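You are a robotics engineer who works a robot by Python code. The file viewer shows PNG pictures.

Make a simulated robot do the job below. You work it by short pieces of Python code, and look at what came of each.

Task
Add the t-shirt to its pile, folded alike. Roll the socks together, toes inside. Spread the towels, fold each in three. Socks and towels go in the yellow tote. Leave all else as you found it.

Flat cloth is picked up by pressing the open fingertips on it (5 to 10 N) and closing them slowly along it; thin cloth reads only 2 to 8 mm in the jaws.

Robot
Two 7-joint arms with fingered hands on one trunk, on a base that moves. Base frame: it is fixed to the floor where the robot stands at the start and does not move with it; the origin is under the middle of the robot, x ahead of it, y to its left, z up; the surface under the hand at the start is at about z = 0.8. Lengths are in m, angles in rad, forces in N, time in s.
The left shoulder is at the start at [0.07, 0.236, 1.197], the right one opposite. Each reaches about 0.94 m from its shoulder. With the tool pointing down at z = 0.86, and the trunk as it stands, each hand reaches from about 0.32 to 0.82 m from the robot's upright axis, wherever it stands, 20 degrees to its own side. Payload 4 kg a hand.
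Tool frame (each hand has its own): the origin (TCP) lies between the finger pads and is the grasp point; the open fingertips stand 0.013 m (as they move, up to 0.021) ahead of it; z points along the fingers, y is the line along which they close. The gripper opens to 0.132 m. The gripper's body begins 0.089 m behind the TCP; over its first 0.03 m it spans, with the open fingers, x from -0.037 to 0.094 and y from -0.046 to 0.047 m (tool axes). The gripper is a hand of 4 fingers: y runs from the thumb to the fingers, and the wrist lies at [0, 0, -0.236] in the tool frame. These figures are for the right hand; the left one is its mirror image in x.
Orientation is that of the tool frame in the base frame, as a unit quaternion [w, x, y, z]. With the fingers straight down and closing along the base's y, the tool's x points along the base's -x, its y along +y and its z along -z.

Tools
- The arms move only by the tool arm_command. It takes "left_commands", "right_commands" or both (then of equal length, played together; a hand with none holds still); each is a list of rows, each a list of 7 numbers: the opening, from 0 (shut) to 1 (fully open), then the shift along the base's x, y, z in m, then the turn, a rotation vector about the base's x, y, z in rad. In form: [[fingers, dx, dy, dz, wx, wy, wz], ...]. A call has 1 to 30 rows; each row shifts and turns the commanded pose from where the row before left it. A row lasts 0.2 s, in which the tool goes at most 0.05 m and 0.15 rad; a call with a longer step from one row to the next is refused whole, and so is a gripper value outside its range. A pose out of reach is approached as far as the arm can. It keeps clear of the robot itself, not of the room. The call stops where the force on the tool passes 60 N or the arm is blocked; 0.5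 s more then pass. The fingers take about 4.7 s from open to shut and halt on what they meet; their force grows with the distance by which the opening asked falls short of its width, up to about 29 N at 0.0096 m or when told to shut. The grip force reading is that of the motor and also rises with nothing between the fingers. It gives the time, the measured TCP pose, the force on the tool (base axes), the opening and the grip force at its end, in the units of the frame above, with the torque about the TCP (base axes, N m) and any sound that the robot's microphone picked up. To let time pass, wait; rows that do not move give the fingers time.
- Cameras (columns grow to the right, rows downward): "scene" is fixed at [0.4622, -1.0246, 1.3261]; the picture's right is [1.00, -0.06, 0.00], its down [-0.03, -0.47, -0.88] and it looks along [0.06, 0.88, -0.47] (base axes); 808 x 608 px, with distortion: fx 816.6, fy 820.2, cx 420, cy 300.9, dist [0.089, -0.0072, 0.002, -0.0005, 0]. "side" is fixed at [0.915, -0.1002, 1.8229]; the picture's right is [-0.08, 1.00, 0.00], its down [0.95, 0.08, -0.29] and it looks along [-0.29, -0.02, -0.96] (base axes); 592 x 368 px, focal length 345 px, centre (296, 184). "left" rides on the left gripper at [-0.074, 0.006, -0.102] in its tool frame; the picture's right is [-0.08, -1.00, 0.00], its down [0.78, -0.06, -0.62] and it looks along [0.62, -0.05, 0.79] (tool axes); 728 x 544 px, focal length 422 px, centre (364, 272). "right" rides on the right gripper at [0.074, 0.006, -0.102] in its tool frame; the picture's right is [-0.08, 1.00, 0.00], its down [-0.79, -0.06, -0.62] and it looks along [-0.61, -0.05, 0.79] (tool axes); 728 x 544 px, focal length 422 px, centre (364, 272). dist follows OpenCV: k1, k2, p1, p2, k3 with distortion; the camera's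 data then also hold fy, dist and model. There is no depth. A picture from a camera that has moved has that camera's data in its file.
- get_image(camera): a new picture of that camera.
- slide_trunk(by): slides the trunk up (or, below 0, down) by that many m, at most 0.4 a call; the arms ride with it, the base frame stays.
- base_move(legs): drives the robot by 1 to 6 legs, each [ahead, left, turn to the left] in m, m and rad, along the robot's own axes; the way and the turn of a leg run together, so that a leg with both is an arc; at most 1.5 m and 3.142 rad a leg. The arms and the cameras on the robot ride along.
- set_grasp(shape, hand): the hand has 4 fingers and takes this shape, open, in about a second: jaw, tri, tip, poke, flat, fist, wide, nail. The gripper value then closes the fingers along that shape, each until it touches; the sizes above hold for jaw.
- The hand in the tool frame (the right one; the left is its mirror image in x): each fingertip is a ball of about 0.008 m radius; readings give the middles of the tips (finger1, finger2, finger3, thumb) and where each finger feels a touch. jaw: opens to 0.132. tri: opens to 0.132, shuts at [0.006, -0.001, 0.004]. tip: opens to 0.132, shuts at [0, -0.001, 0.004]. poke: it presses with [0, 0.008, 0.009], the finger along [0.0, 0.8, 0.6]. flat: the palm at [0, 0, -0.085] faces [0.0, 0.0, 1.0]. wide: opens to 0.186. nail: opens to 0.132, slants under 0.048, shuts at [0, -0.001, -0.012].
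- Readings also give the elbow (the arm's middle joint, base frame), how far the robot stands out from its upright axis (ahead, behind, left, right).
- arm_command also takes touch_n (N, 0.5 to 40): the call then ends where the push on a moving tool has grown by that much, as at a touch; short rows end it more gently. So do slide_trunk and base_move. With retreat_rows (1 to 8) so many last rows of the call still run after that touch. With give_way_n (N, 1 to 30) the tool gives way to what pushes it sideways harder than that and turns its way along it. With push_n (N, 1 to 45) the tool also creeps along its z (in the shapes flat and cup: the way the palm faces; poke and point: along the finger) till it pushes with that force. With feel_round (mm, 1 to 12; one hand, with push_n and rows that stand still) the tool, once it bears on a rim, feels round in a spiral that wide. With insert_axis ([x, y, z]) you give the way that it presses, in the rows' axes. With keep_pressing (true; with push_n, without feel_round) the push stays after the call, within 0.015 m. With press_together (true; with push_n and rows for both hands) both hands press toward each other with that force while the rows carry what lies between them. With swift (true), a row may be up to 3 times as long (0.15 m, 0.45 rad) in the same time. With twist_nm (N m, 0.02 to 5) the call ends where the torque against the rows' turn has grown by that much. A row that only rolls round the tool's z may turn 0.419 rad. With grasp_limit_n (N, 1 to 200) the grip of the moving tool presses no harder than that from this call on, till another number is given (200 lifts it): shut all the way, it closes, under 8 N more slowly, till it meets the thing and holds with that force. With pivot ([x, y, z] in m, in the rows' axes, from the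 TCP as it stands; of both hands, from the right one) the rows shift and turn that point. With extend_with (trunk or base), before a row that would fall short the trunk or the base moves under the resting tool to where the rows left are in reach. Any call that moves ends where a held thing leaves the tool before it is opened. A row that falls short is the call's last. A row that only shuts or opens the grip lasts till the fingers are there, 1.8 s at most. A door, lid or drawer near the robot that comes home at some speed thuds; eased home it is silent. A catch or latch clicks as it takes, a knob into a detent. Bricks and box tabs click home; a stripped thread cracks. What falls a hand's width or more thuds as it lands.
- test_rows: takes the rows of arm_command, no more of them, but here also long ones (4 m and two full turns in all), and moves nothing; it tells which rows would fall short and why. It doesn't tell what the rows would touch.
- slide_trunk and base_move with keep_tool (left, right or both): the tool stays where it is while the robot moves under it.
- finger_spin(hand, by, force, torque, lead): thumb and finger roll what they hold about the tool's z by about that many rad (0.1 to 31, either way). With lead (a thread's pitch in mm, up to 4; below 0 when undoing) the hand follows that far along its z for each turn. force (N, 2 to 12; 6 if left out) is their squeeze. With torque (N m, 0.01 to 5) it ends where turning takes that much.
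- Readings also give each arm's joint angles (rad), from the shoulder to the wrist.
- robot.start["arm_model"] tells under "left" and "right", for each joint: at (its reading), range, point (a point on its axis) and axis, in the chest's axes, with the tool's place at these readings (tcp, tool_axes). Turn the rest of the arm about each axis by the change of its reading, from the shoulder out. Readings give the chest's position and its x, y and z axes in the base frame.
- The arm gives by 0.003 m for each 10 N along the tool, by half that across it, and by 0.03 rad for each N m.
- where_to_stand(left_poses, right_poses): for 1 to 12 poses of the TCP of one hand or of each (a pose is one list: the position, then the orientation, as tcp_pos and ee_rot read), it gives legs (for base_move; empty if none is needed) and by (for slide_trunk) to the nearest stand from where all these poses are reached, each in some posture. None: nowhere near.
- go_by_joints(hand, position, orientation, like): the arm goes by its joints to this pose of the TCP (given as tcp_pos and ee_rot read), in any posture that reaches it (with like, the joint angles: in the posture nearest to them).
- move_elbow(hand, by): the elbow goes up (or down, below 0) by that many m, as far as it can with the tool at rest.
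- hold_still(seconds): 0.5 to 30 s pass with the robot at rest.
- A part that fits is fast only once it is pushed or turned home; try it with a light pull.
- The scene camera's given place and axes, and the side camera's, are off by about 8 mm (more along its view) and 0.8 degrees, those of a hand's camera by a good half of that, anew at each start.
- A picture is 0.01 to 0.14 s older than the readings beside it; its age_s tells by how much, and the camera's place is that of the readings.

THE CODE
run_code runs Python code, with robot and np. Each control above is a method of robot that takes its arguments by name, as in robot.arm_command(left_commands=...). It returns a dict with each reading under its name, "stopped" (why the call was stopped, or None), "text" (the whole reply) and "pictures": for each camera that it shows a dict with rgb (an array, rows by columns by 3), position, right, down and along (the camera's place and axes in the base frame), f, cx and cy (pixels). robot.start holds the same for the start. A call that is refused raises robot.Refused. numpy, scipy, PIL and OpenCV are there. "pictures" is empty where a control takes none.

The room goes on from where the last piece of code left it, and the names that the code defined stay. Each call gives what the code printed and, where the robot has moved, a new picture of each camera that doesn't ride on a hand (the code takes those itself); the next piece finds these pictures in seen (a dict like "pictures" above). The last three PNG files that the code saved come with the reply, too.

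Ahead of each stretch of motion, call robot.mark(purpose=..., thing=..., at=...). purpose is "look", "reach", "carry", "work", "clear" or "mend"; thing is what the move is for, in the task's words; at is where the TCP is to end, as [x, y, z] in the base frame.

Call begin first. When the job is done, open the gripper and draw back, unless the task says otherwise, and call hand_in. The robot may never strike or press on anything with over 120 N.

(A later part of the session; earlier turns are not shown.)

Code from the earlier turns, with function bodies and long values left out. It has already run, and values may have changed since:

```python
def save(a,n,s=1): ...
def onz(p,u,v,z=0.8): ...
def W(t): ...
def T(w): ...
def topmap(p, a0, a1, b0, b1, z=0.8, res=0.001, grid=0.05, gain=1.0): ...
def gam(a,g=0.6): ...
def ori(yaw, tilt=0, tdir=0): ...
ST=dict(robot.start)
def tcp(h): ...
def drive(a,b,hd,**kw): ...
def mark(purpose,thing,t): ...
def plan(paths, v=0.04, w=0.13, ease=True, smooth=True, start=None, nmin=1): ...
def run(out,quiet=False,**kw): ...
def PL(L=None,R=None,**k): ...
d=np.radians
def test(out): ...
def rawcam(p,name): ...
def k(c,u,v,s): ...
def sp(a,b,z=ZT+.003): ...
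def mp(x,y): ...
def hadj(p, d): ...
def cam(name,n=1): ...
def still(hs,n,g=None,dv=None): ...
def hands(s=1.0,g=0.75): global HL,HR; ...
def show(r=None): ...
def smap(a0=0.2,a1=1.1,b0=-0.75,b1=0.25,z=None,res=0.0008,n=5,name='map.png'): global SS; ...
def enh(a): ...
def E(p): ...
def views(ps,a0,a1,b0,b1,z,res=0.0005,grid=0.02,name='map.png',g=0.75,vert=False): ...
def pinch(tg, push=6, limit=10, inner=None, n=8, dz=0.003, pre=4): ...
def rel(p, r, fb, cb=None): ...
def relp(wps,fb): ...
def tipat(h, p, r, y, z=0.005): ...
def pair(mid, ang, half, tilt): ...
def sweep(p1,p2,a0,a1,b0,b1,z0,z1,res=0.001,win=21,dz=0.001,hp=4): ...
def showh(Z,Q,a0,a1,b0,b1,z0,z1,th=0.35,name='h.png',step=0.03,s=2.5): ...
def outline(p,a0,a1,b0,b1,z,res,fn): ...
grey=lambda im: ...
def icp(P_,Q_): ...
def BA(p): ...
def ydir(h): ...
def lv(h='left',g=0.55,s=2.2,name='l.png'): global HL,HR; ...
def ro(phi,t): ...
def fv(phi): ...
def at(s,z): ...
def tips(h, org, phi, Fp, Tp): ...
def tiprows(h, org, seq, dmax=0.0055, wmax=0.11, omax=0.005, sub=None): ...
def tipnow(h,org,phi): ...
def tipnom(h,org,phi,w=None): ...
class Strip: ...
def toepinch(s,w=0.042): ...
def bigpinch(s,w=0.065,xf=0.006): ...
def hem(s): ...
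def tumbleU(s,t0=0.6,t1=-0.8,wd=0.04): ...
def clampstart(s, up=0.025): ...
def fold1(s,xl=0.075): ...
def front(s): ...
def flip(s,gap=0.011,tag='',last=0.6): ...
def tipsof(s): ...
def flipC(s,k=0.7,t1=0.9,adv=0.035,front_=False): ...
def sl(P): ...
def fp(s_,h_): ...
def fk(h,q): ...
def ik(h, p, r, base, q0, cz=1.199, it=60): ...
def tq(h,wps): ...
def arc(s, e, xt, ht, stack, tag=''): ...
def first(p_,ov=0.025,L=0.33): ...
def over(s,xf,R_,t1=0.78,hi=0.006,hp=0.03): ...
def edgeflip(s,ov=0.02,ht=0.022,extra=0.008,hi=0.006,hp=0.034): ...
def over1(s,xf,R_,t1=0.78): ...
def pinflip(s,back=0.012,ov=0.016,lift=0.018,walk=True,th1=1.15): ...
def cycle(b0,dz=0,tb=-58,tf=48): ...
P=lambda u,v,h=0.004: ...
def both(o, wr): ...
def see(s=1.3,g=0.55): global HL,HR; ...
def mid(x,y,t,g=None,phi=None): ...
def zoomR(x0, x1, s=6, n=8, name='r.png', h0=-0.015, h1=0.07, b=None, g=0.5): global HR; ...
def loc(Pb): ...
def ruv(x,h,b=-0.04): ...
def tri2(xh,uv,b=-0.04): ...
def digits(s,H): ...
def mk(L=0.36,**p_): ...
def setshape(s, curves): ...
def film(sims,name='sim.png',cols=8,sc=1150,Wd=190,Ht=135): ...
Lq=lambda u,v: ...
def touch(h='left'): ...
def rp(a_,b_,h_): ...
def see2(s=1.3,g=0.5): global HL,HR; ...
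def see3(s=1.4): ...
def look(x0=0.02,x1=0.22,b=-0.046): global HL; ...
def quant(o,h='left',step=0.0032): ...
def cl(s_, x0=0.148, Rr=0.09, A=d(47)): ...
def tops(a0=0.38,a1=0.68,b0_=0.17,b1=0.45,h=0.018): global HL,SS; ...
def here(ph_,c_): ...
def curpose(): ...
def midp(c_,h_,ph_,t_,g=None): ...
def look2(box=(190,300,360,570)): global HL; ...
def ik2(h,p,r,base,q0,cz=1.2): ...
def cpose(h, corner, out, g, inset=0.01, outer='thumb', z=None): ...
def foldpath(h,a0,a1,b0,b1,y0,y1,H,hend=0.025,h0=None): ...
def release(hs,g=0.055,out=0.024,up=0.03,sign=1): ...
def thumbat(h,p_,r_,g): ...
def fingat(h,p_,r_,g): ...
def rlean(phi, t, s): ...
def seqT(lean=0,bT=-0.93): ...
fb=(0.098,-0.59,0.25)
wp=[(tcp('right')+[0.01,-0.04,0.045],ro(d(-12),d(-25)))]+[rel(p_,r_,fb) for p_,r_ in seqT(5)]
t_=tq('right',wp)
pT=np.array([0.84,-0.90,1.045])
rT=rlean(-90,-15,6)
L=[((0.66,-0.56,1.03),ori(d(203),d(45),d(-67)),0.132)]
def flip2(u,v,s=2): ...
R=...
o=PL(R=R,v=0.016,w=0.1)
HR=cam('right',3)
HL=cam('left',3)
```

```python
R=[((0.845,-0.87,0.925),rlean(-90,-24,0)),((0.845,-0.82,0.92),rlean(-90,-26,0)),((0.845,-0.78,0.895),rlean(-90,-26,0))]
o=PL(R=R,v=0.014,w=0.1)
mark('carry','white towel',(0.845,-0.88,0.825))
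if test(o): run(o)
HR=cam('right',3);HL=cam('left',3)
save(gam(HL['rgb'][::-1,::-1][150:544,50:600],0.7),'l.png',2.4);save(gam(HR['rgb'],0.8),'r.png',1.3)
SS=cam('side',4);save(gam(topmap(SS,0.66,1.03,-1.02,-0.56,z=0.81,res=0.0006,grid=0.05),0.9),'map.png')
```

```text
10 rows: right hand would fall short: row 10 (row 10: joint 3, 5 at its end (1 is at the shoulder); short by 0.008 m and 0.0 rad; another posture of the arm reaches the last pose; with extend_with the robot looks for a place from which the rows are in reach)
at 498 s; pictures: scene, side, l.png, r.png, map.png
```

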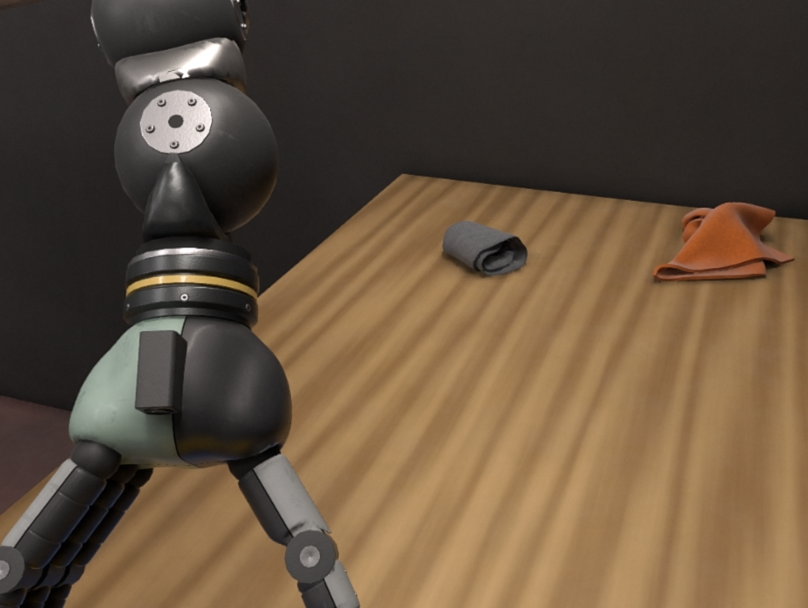

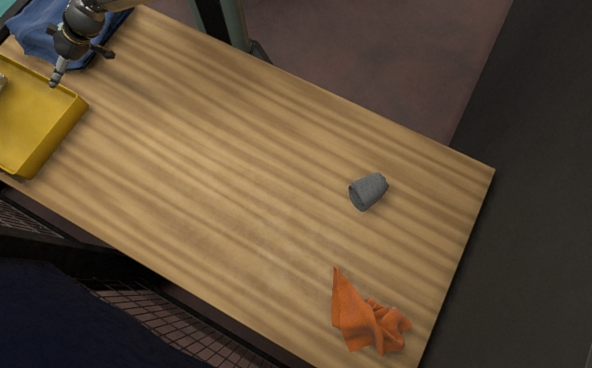

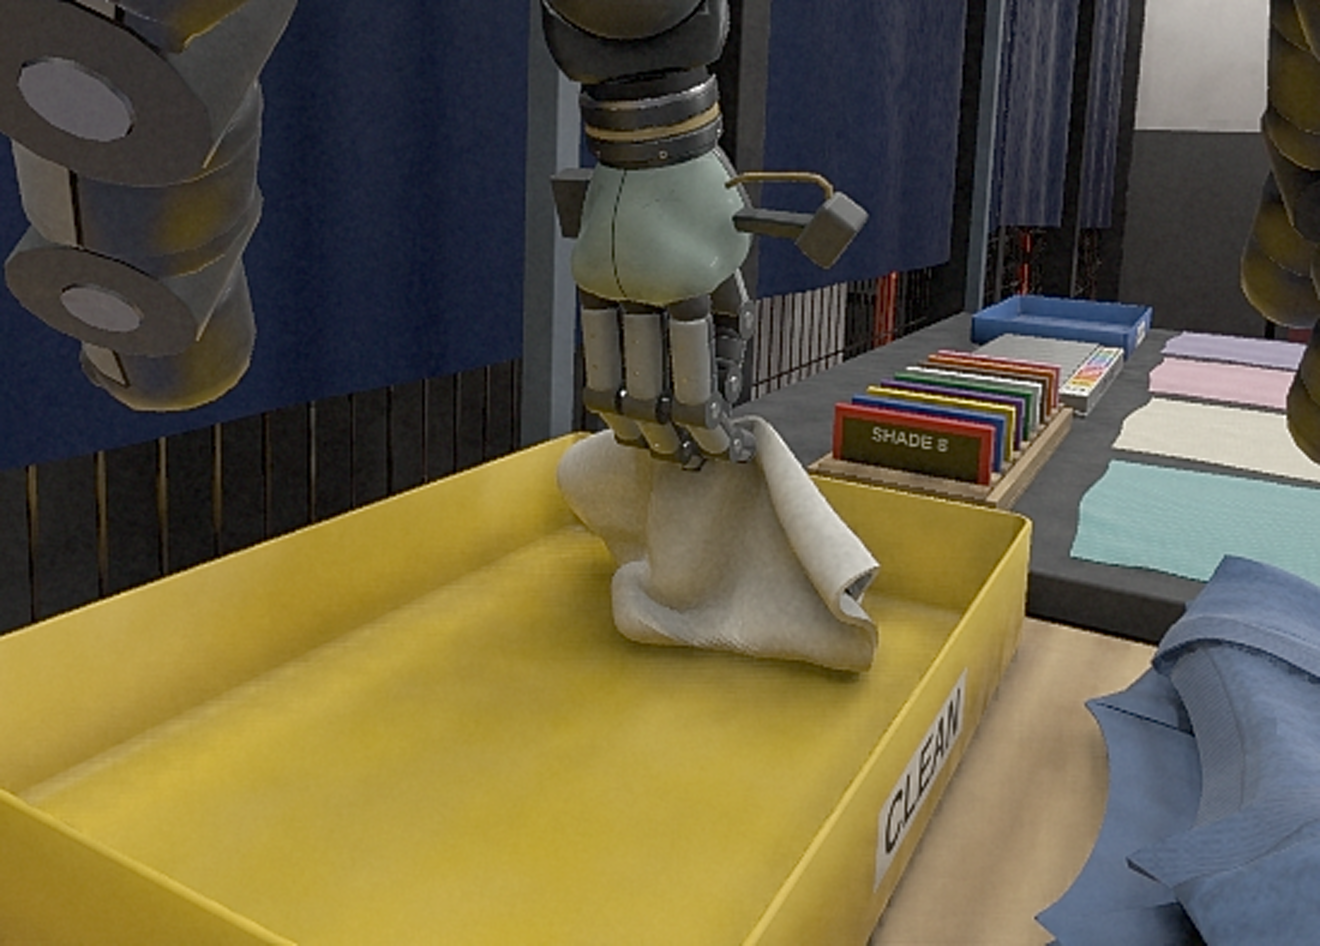

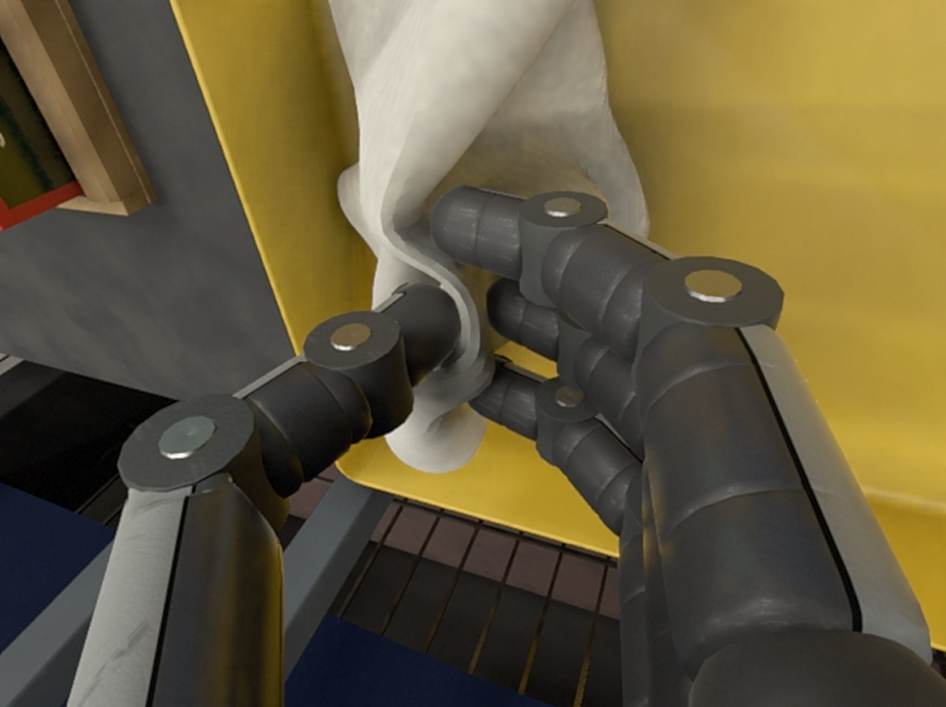

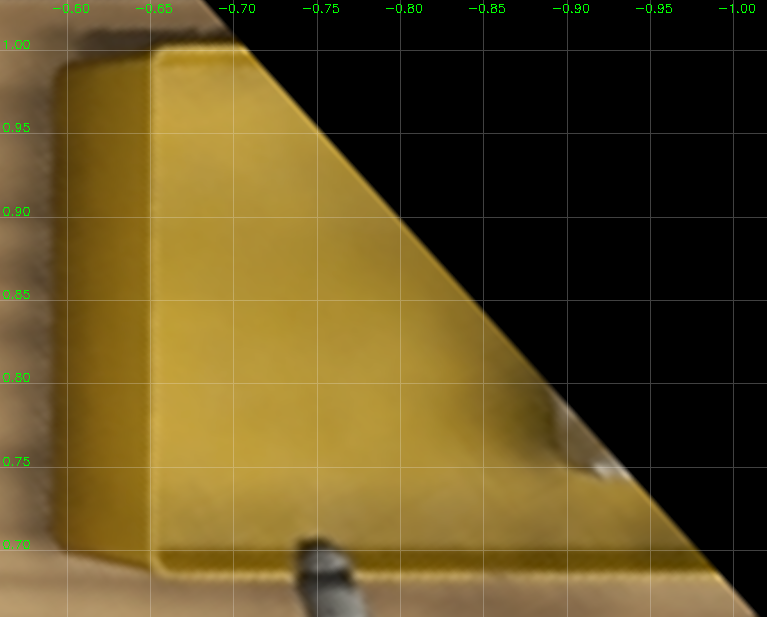

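```python
R=[((0.843,-0.87,0.925),rlean(-90,-21,1)),((0.842,-0.82,0.92),rlean(-90,-19,2)),((0.842,-0.78,0.895),rlean(-90,-18,3))]
o=PL(R=R,v=0.014,w=0.1)
mark('carry','white towel',(0.845,-0.88,0.825))
if test(o): run(o)
def tv():
    global HR,HL,SS
    HR=cam('right',3);HL=cam('left',3)
    save(gam(HL['rgb'][::-1,::-1][150:544,50:600],0.7),'l.png',2.4);save(gam(HR['rgb'],0.8),'r.png',1.3)
    SS=cam('side',4);save(np.hstack([gam(topmap(SS,0.66,1.03,-1.02,-0.56,z=0.812,res=0.0006,grid=0.05),0.9),gam(topmap(HL,0.66,1.03,-1.02,-0.56,z=0.812,res=0.0006,grid=0.05),0.8)]),'map.png')
tv()
```

```text
10 rows: every row is in reach
l p [ 0.66   -0.5618  1.03  ] y [-0.92 -0.39  0.  ] z [ 0.28 -0.65 -0.71] open 0.1321 grip 0.1 F [-0.3 -1.2  0. ] q [ 1.82  0.47 -1.78  1.78 -0.62  0.22  0.06] elb [ 0.38 -0.14  1.28]
r p [ 0.8419 -0.7794  0.8956] y [ 0.02  0.95 -0.31] z [ 0.04 -0.32 -0.95] open 0.0044 grip 11.7 F [ 0.9 -0.4 -1.1] q [ 1.79  0.29 -2.36  0.86 -1.35  0.37  0.78] elb [ 0.57 -0.8   1.27]
t 500.6 base [ 0.0971 -0.5899  0.248 ] chest z 1.2127 04:04
at 501 s; pictures: scene, side, l.png, r.png, map.png
```

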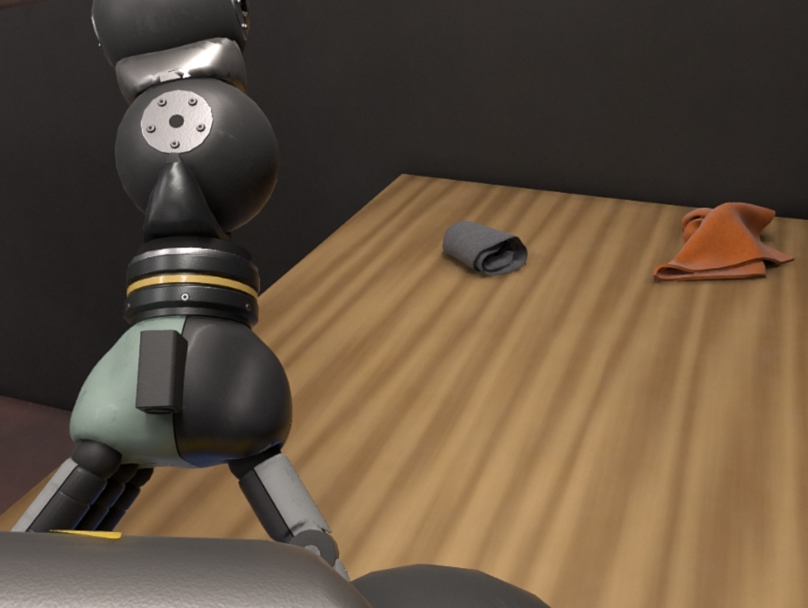

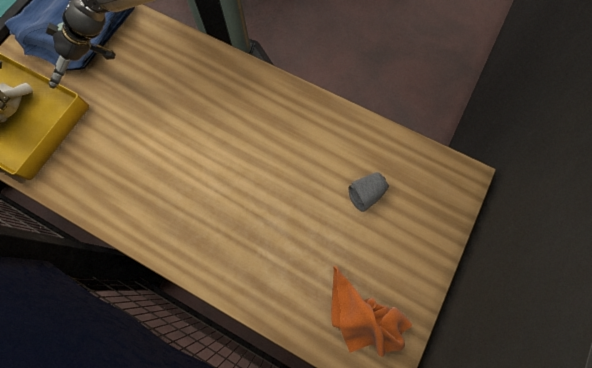

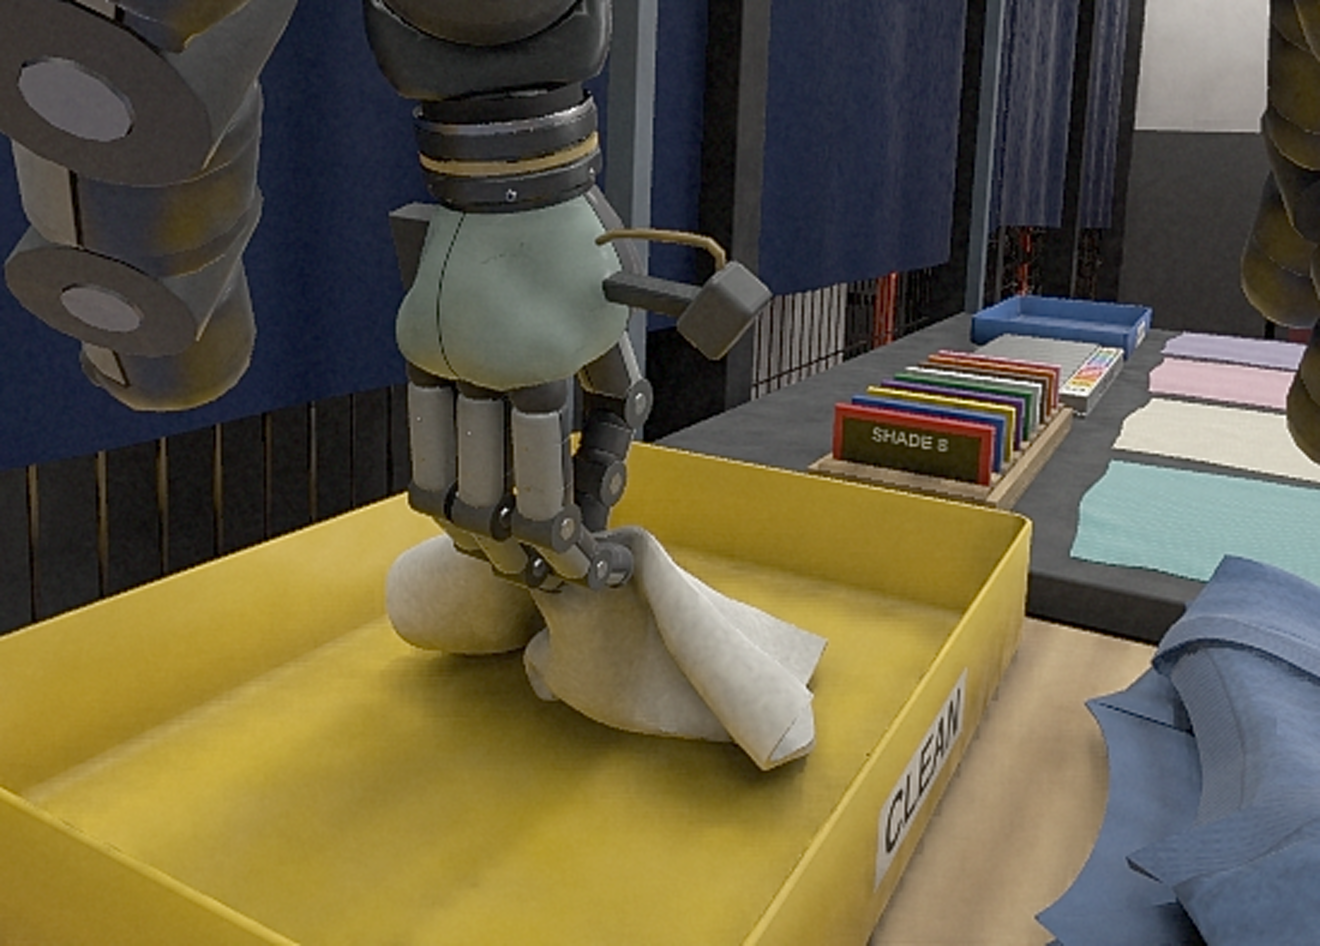

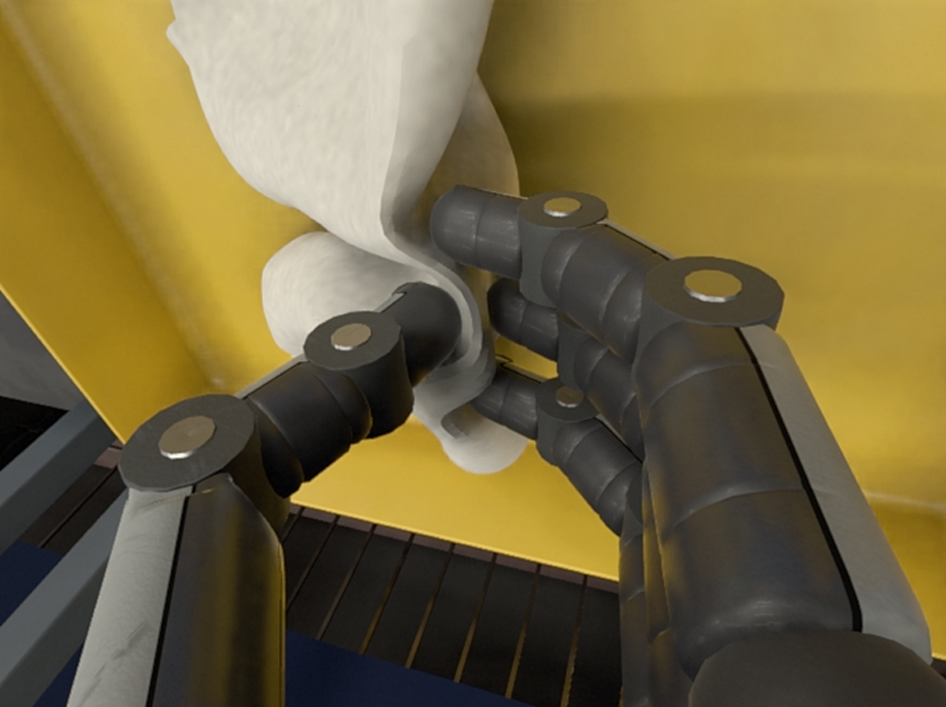

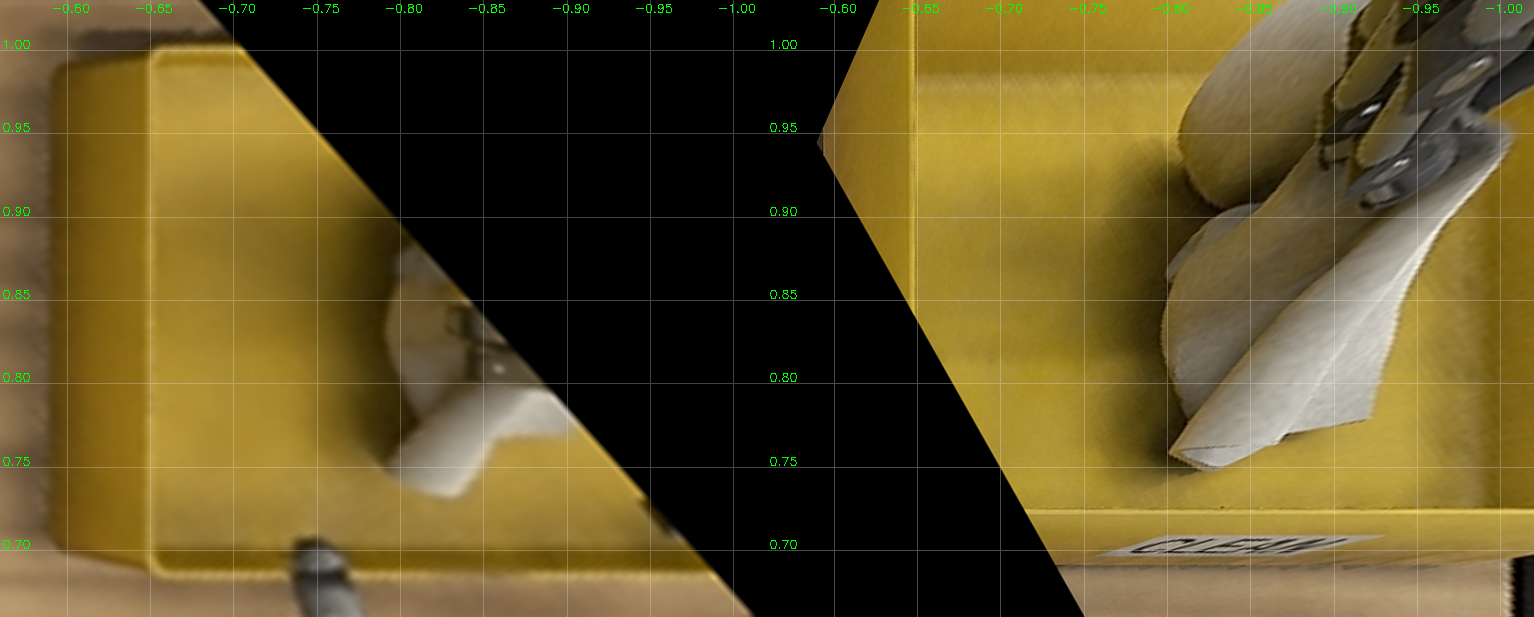

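```python
R=[((0.842,-0.74,0.872),rlean(-90,-18,3)),((0.842,-0.705,0.845),rlean(-90,-16,3))]
o=PL(R=R,v=0.011,w=0.1)
mark('carry','white towel',(0.845,-0.88,0.825))
if test(o): run(o)
tv()
```

```text
10 rows: every row is in reach
l p [ 0.66   -0.5614  1.03  ] y [-0.92 -0.39  0.  ] z [ 0.28 -0.65 -0.7 ] open 0.1321 grip 0.1 F [-0.6 -1.5  0. ] q [ 1.82  0.47 -1.78  1.78 -0.62  0.22  0.06] elb [ 0.38 -0.14  1.28]
r p [ 0.8425 -0.7049  0.8445] y [ 0.01  0.96 -0.27] z [ 0.06 -0.27 -0.96] open 0.0044 grip 11.4 F [ 1.1 -0.1 -0.7] q [ 1.65  0.12 -2.35  0.66 -1.3   0.41  0.82] elb [ 0.57 -0.74  1.22]
t 503.8 base [ 0.0971 -0.5899  0.248 ] chest z 1.2126 04:05
at 504 s; pictures: scene, side, l.png, r.png, map.png
```

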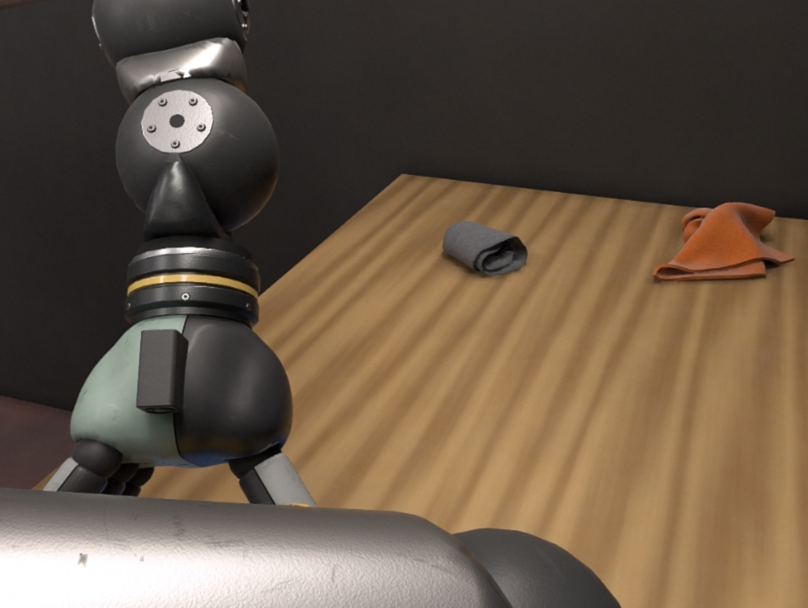

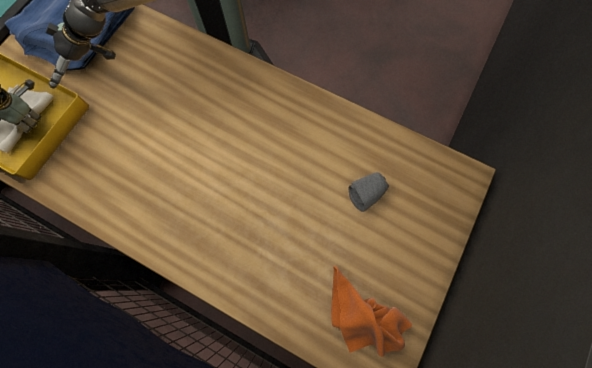

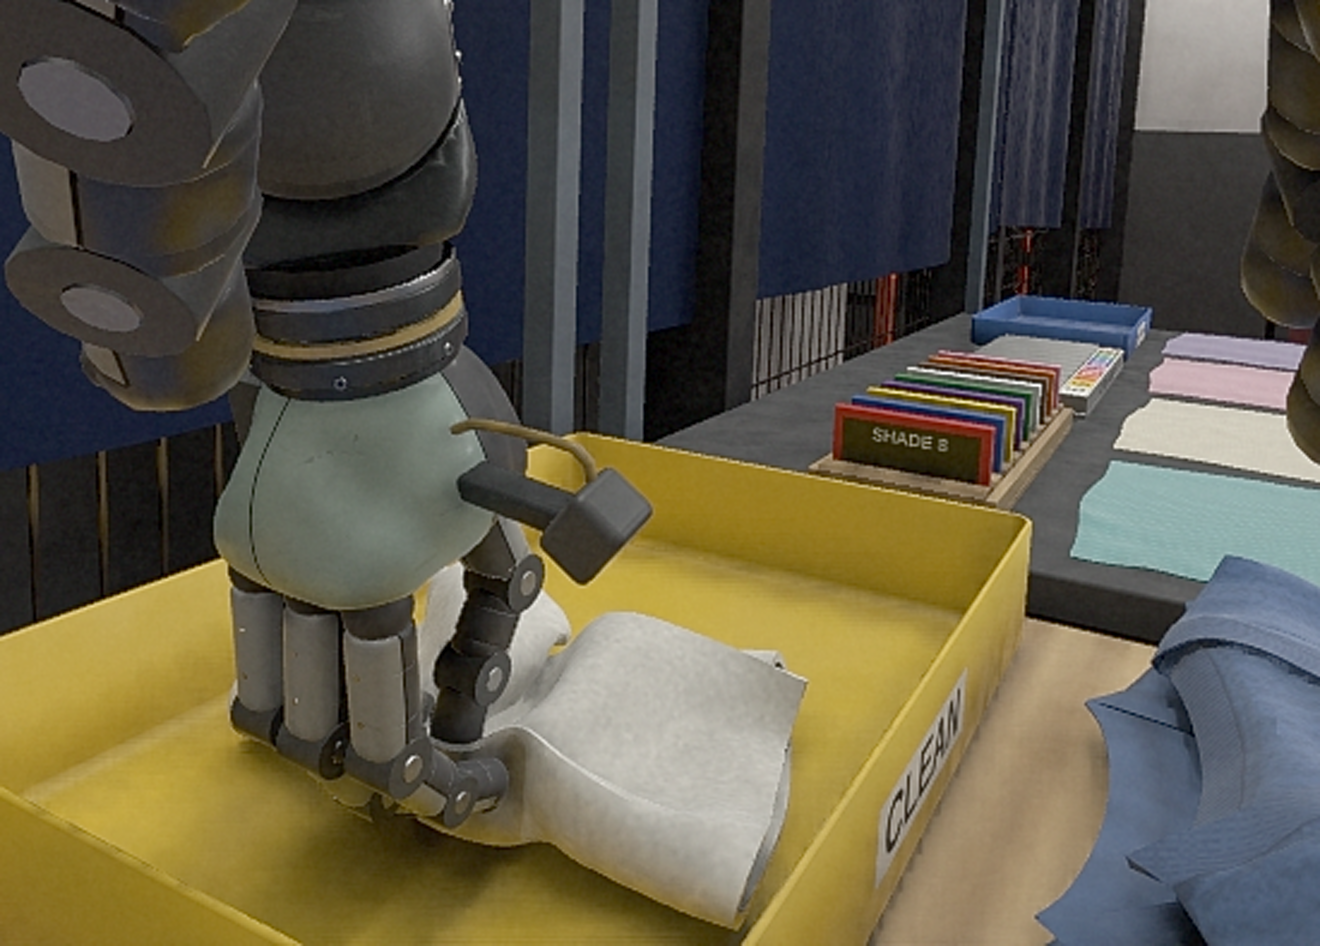

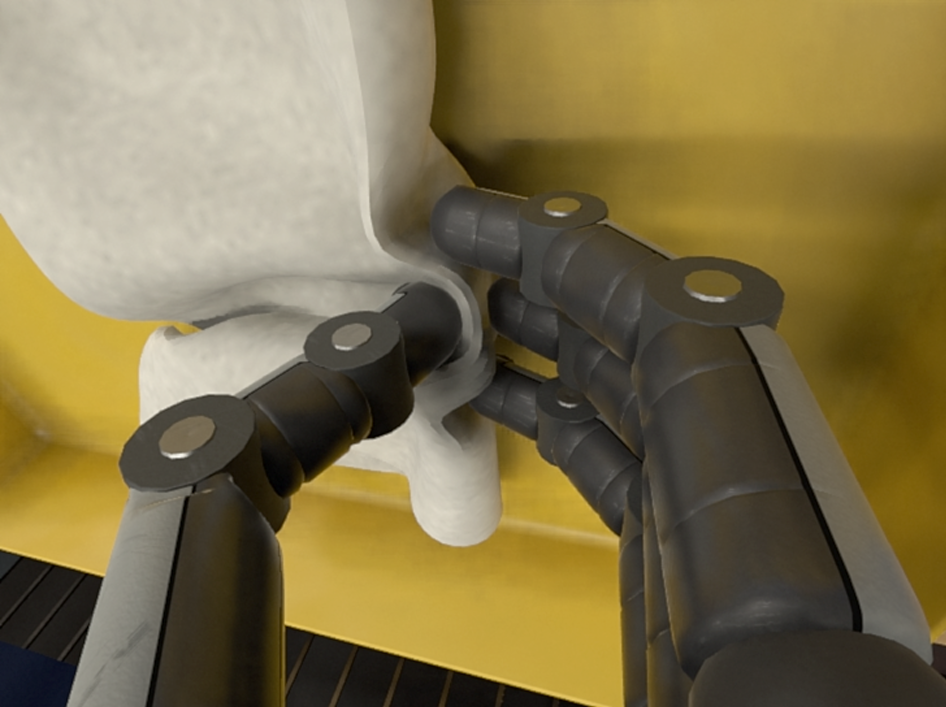

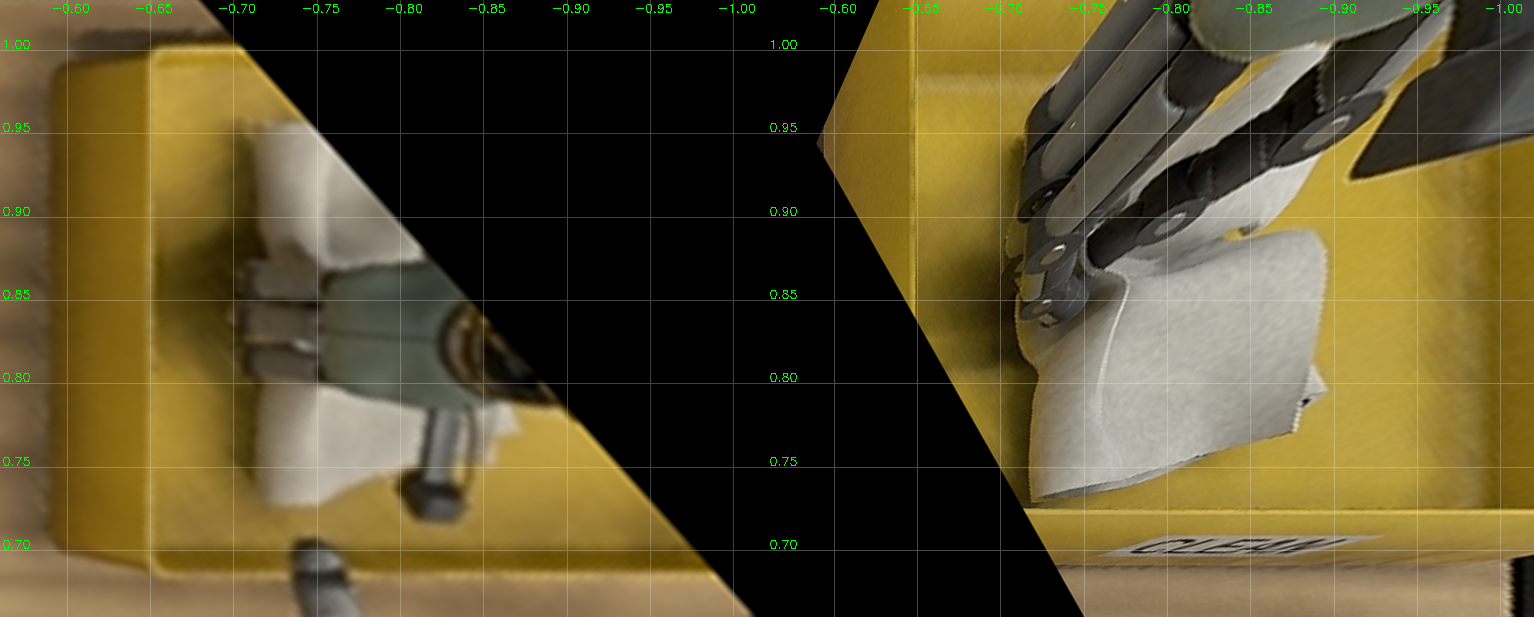

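```python
R=[((0.843,-0.703,0.830),rlean(-90,-16,2)),((0.844,-0.73,0.823),rlean(-90,-17,1)),((0.845,-0.79,0.823),rlean(-90,-18,0))]
o=PL(R=R,v=0.011,w=0.1)
mark('carry','white towel',(0.845,-0.88,0.825))
if test(o): run(o)
tv()
```

```text
11 rows: every row is in reach
l p [ 0.66   -0.562   1.0302] y [-0.92 -0.39  0.  ] z [ 0.28 -0.65 -0.71] open 0.1321 grip 0.1 F [-0.3 -1.2  0. ] q [ 1.83  0.47 -1.8   1.78 -0.6   0.22  0.07] elb [ 0.38 -0.14  1.29]
r p [ 0.8448 -0.7898  0.8248] y [ 0.    0.95 -0.31] z [ 0.   -0.31 -0.95] open 0.0044 grip 12.3 F [1.  1.5 3.1] q [ 1.62  0.22 -2.44  0.63 -1.27  0.46  0.71] elb [ 0.57 -0.77  1.2 ]
t 506.3 base [ 0.0971 -0.5899  0.248 ] chest z 1.2117 04:05
at 506 s; pictures: scene, side, l.png, r.png, map.png
```

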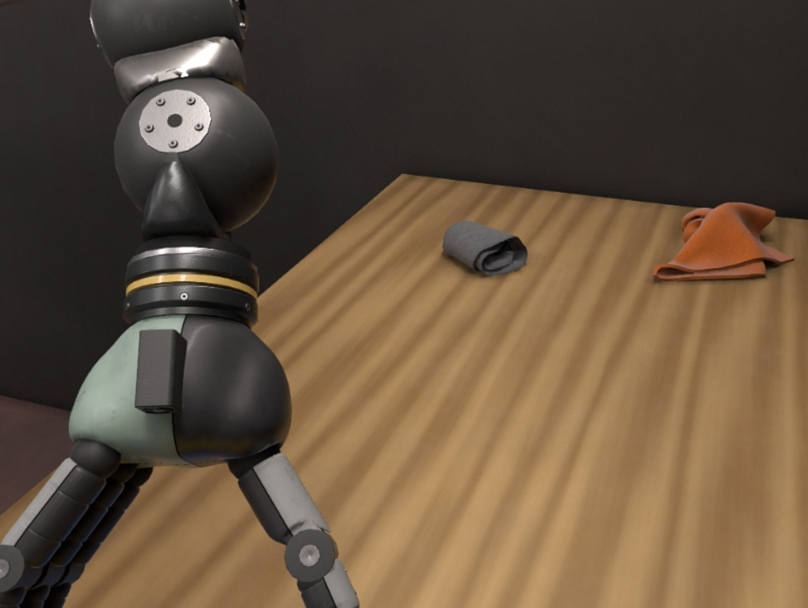

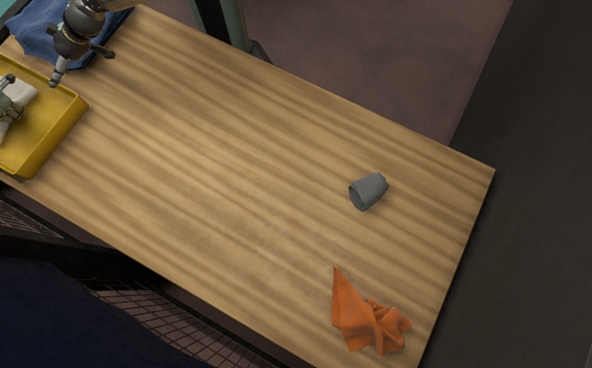

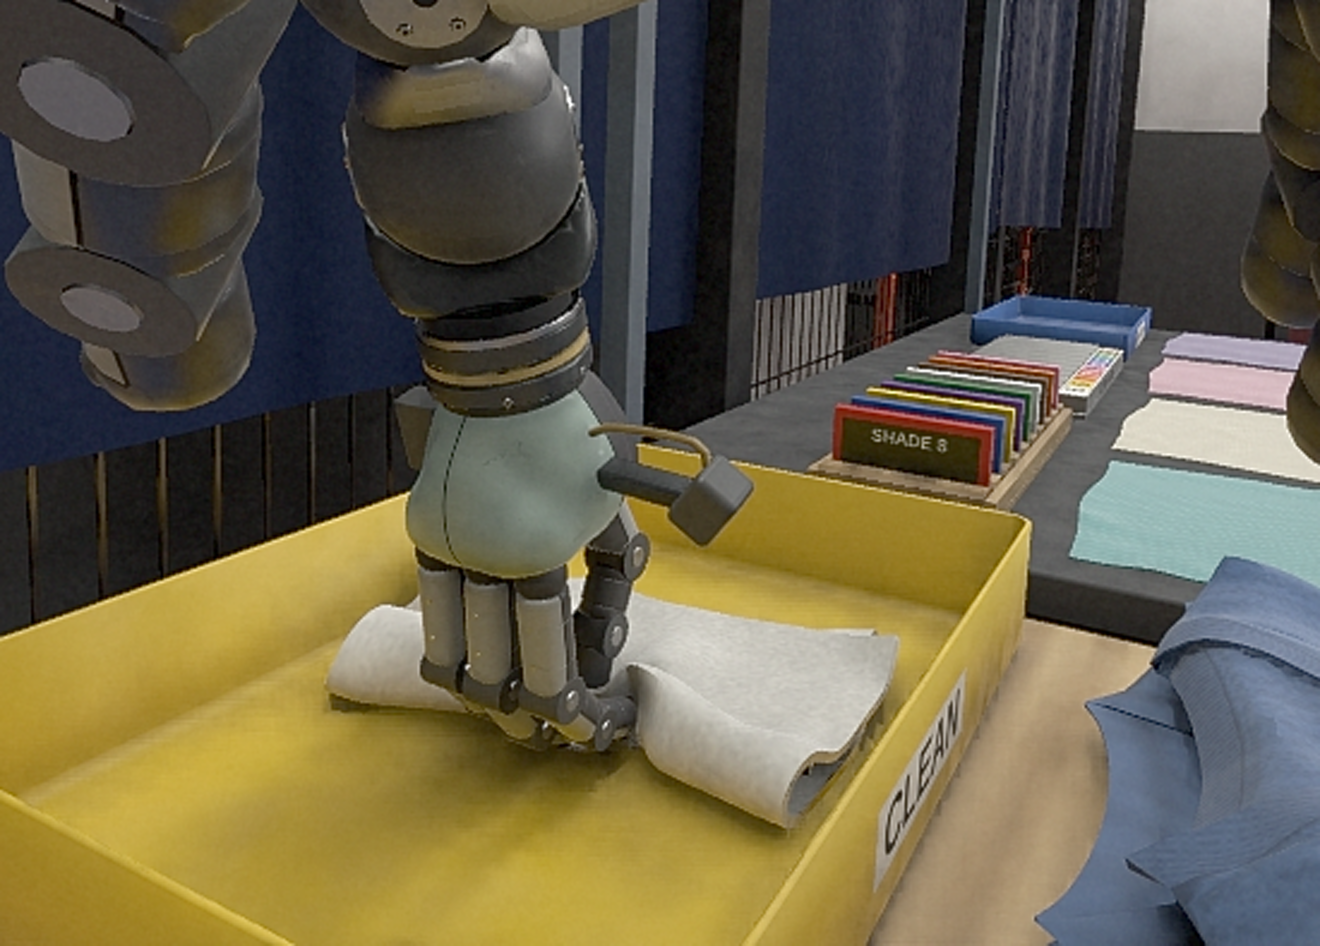

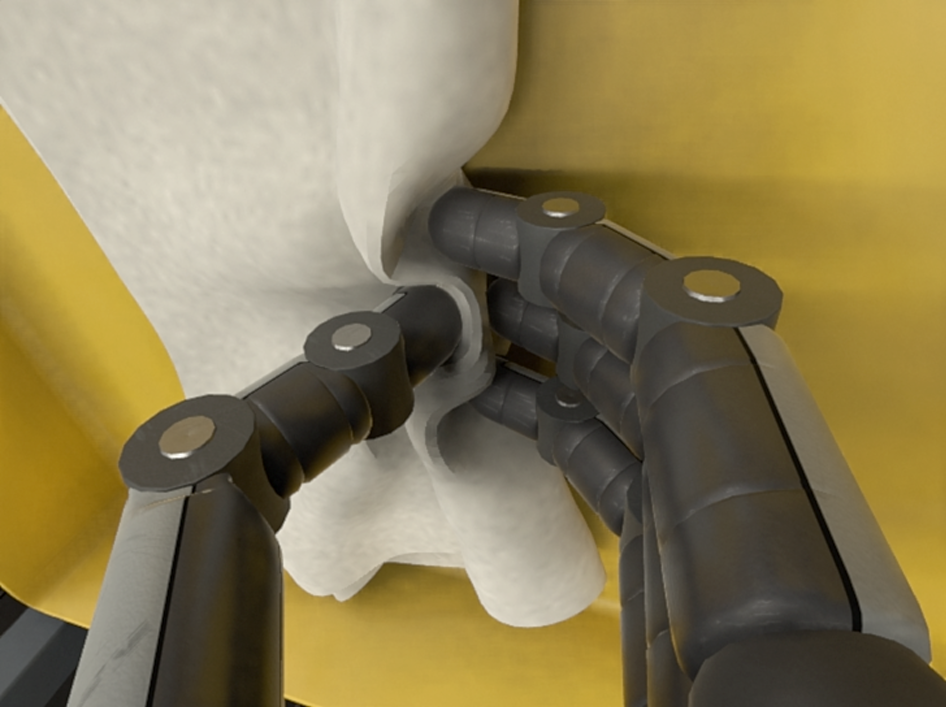

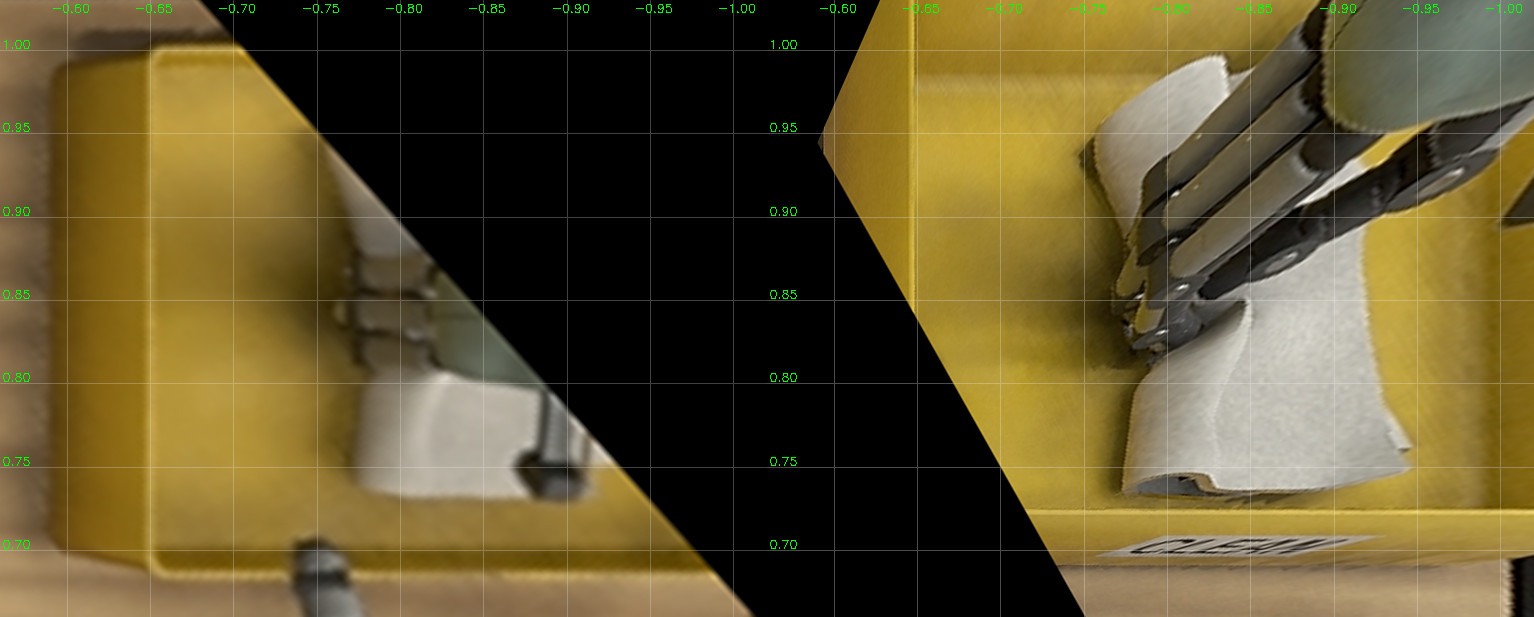

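```python
R=[((0.846,-0.80,0.827),rlean(-90,-17,0)),((0.848,-0.86,0.827),rlean(-90,-16,0))]
o=PL(R=R,v=0.011,w=0.1)
mark('carry','white towel',(0.848,-0.86,0.827))
if test(o): r=run(o)
tv()
```

```text
8 rows: every row is in reach
l p [ 0.6601 -0.5623  1.0301] y [-0.92 -0.39  0.  ] z [ 0.28 -0.65 -0.71] open 0.1321 grip 0.0 F [-0.5 -1.2 -0.2] q [ 1.83  0.47 -1.8   1.78 -0.6   0.22  0.07] elb [ 0.38 -0.14  1.29]
r p [ 0.8473 -0.8605  0.8252] y [ 0.    0.96 -0.28] z [-0.   -0.28 -0.96] open 0.0044 grip 12.1 F [ 1.  -0.   0.5] q [ 1.65  0.38 -2.42  0.7  -1.23  0.42  0.63] elb [ 0.57 -0.83  1.21]
t 509.2 base [ 0.0971 -0.5899  0.248 ] chest z 1.2118 04:06
at 509 s; pictures: scene, side, l.png, r.png, map.png
```

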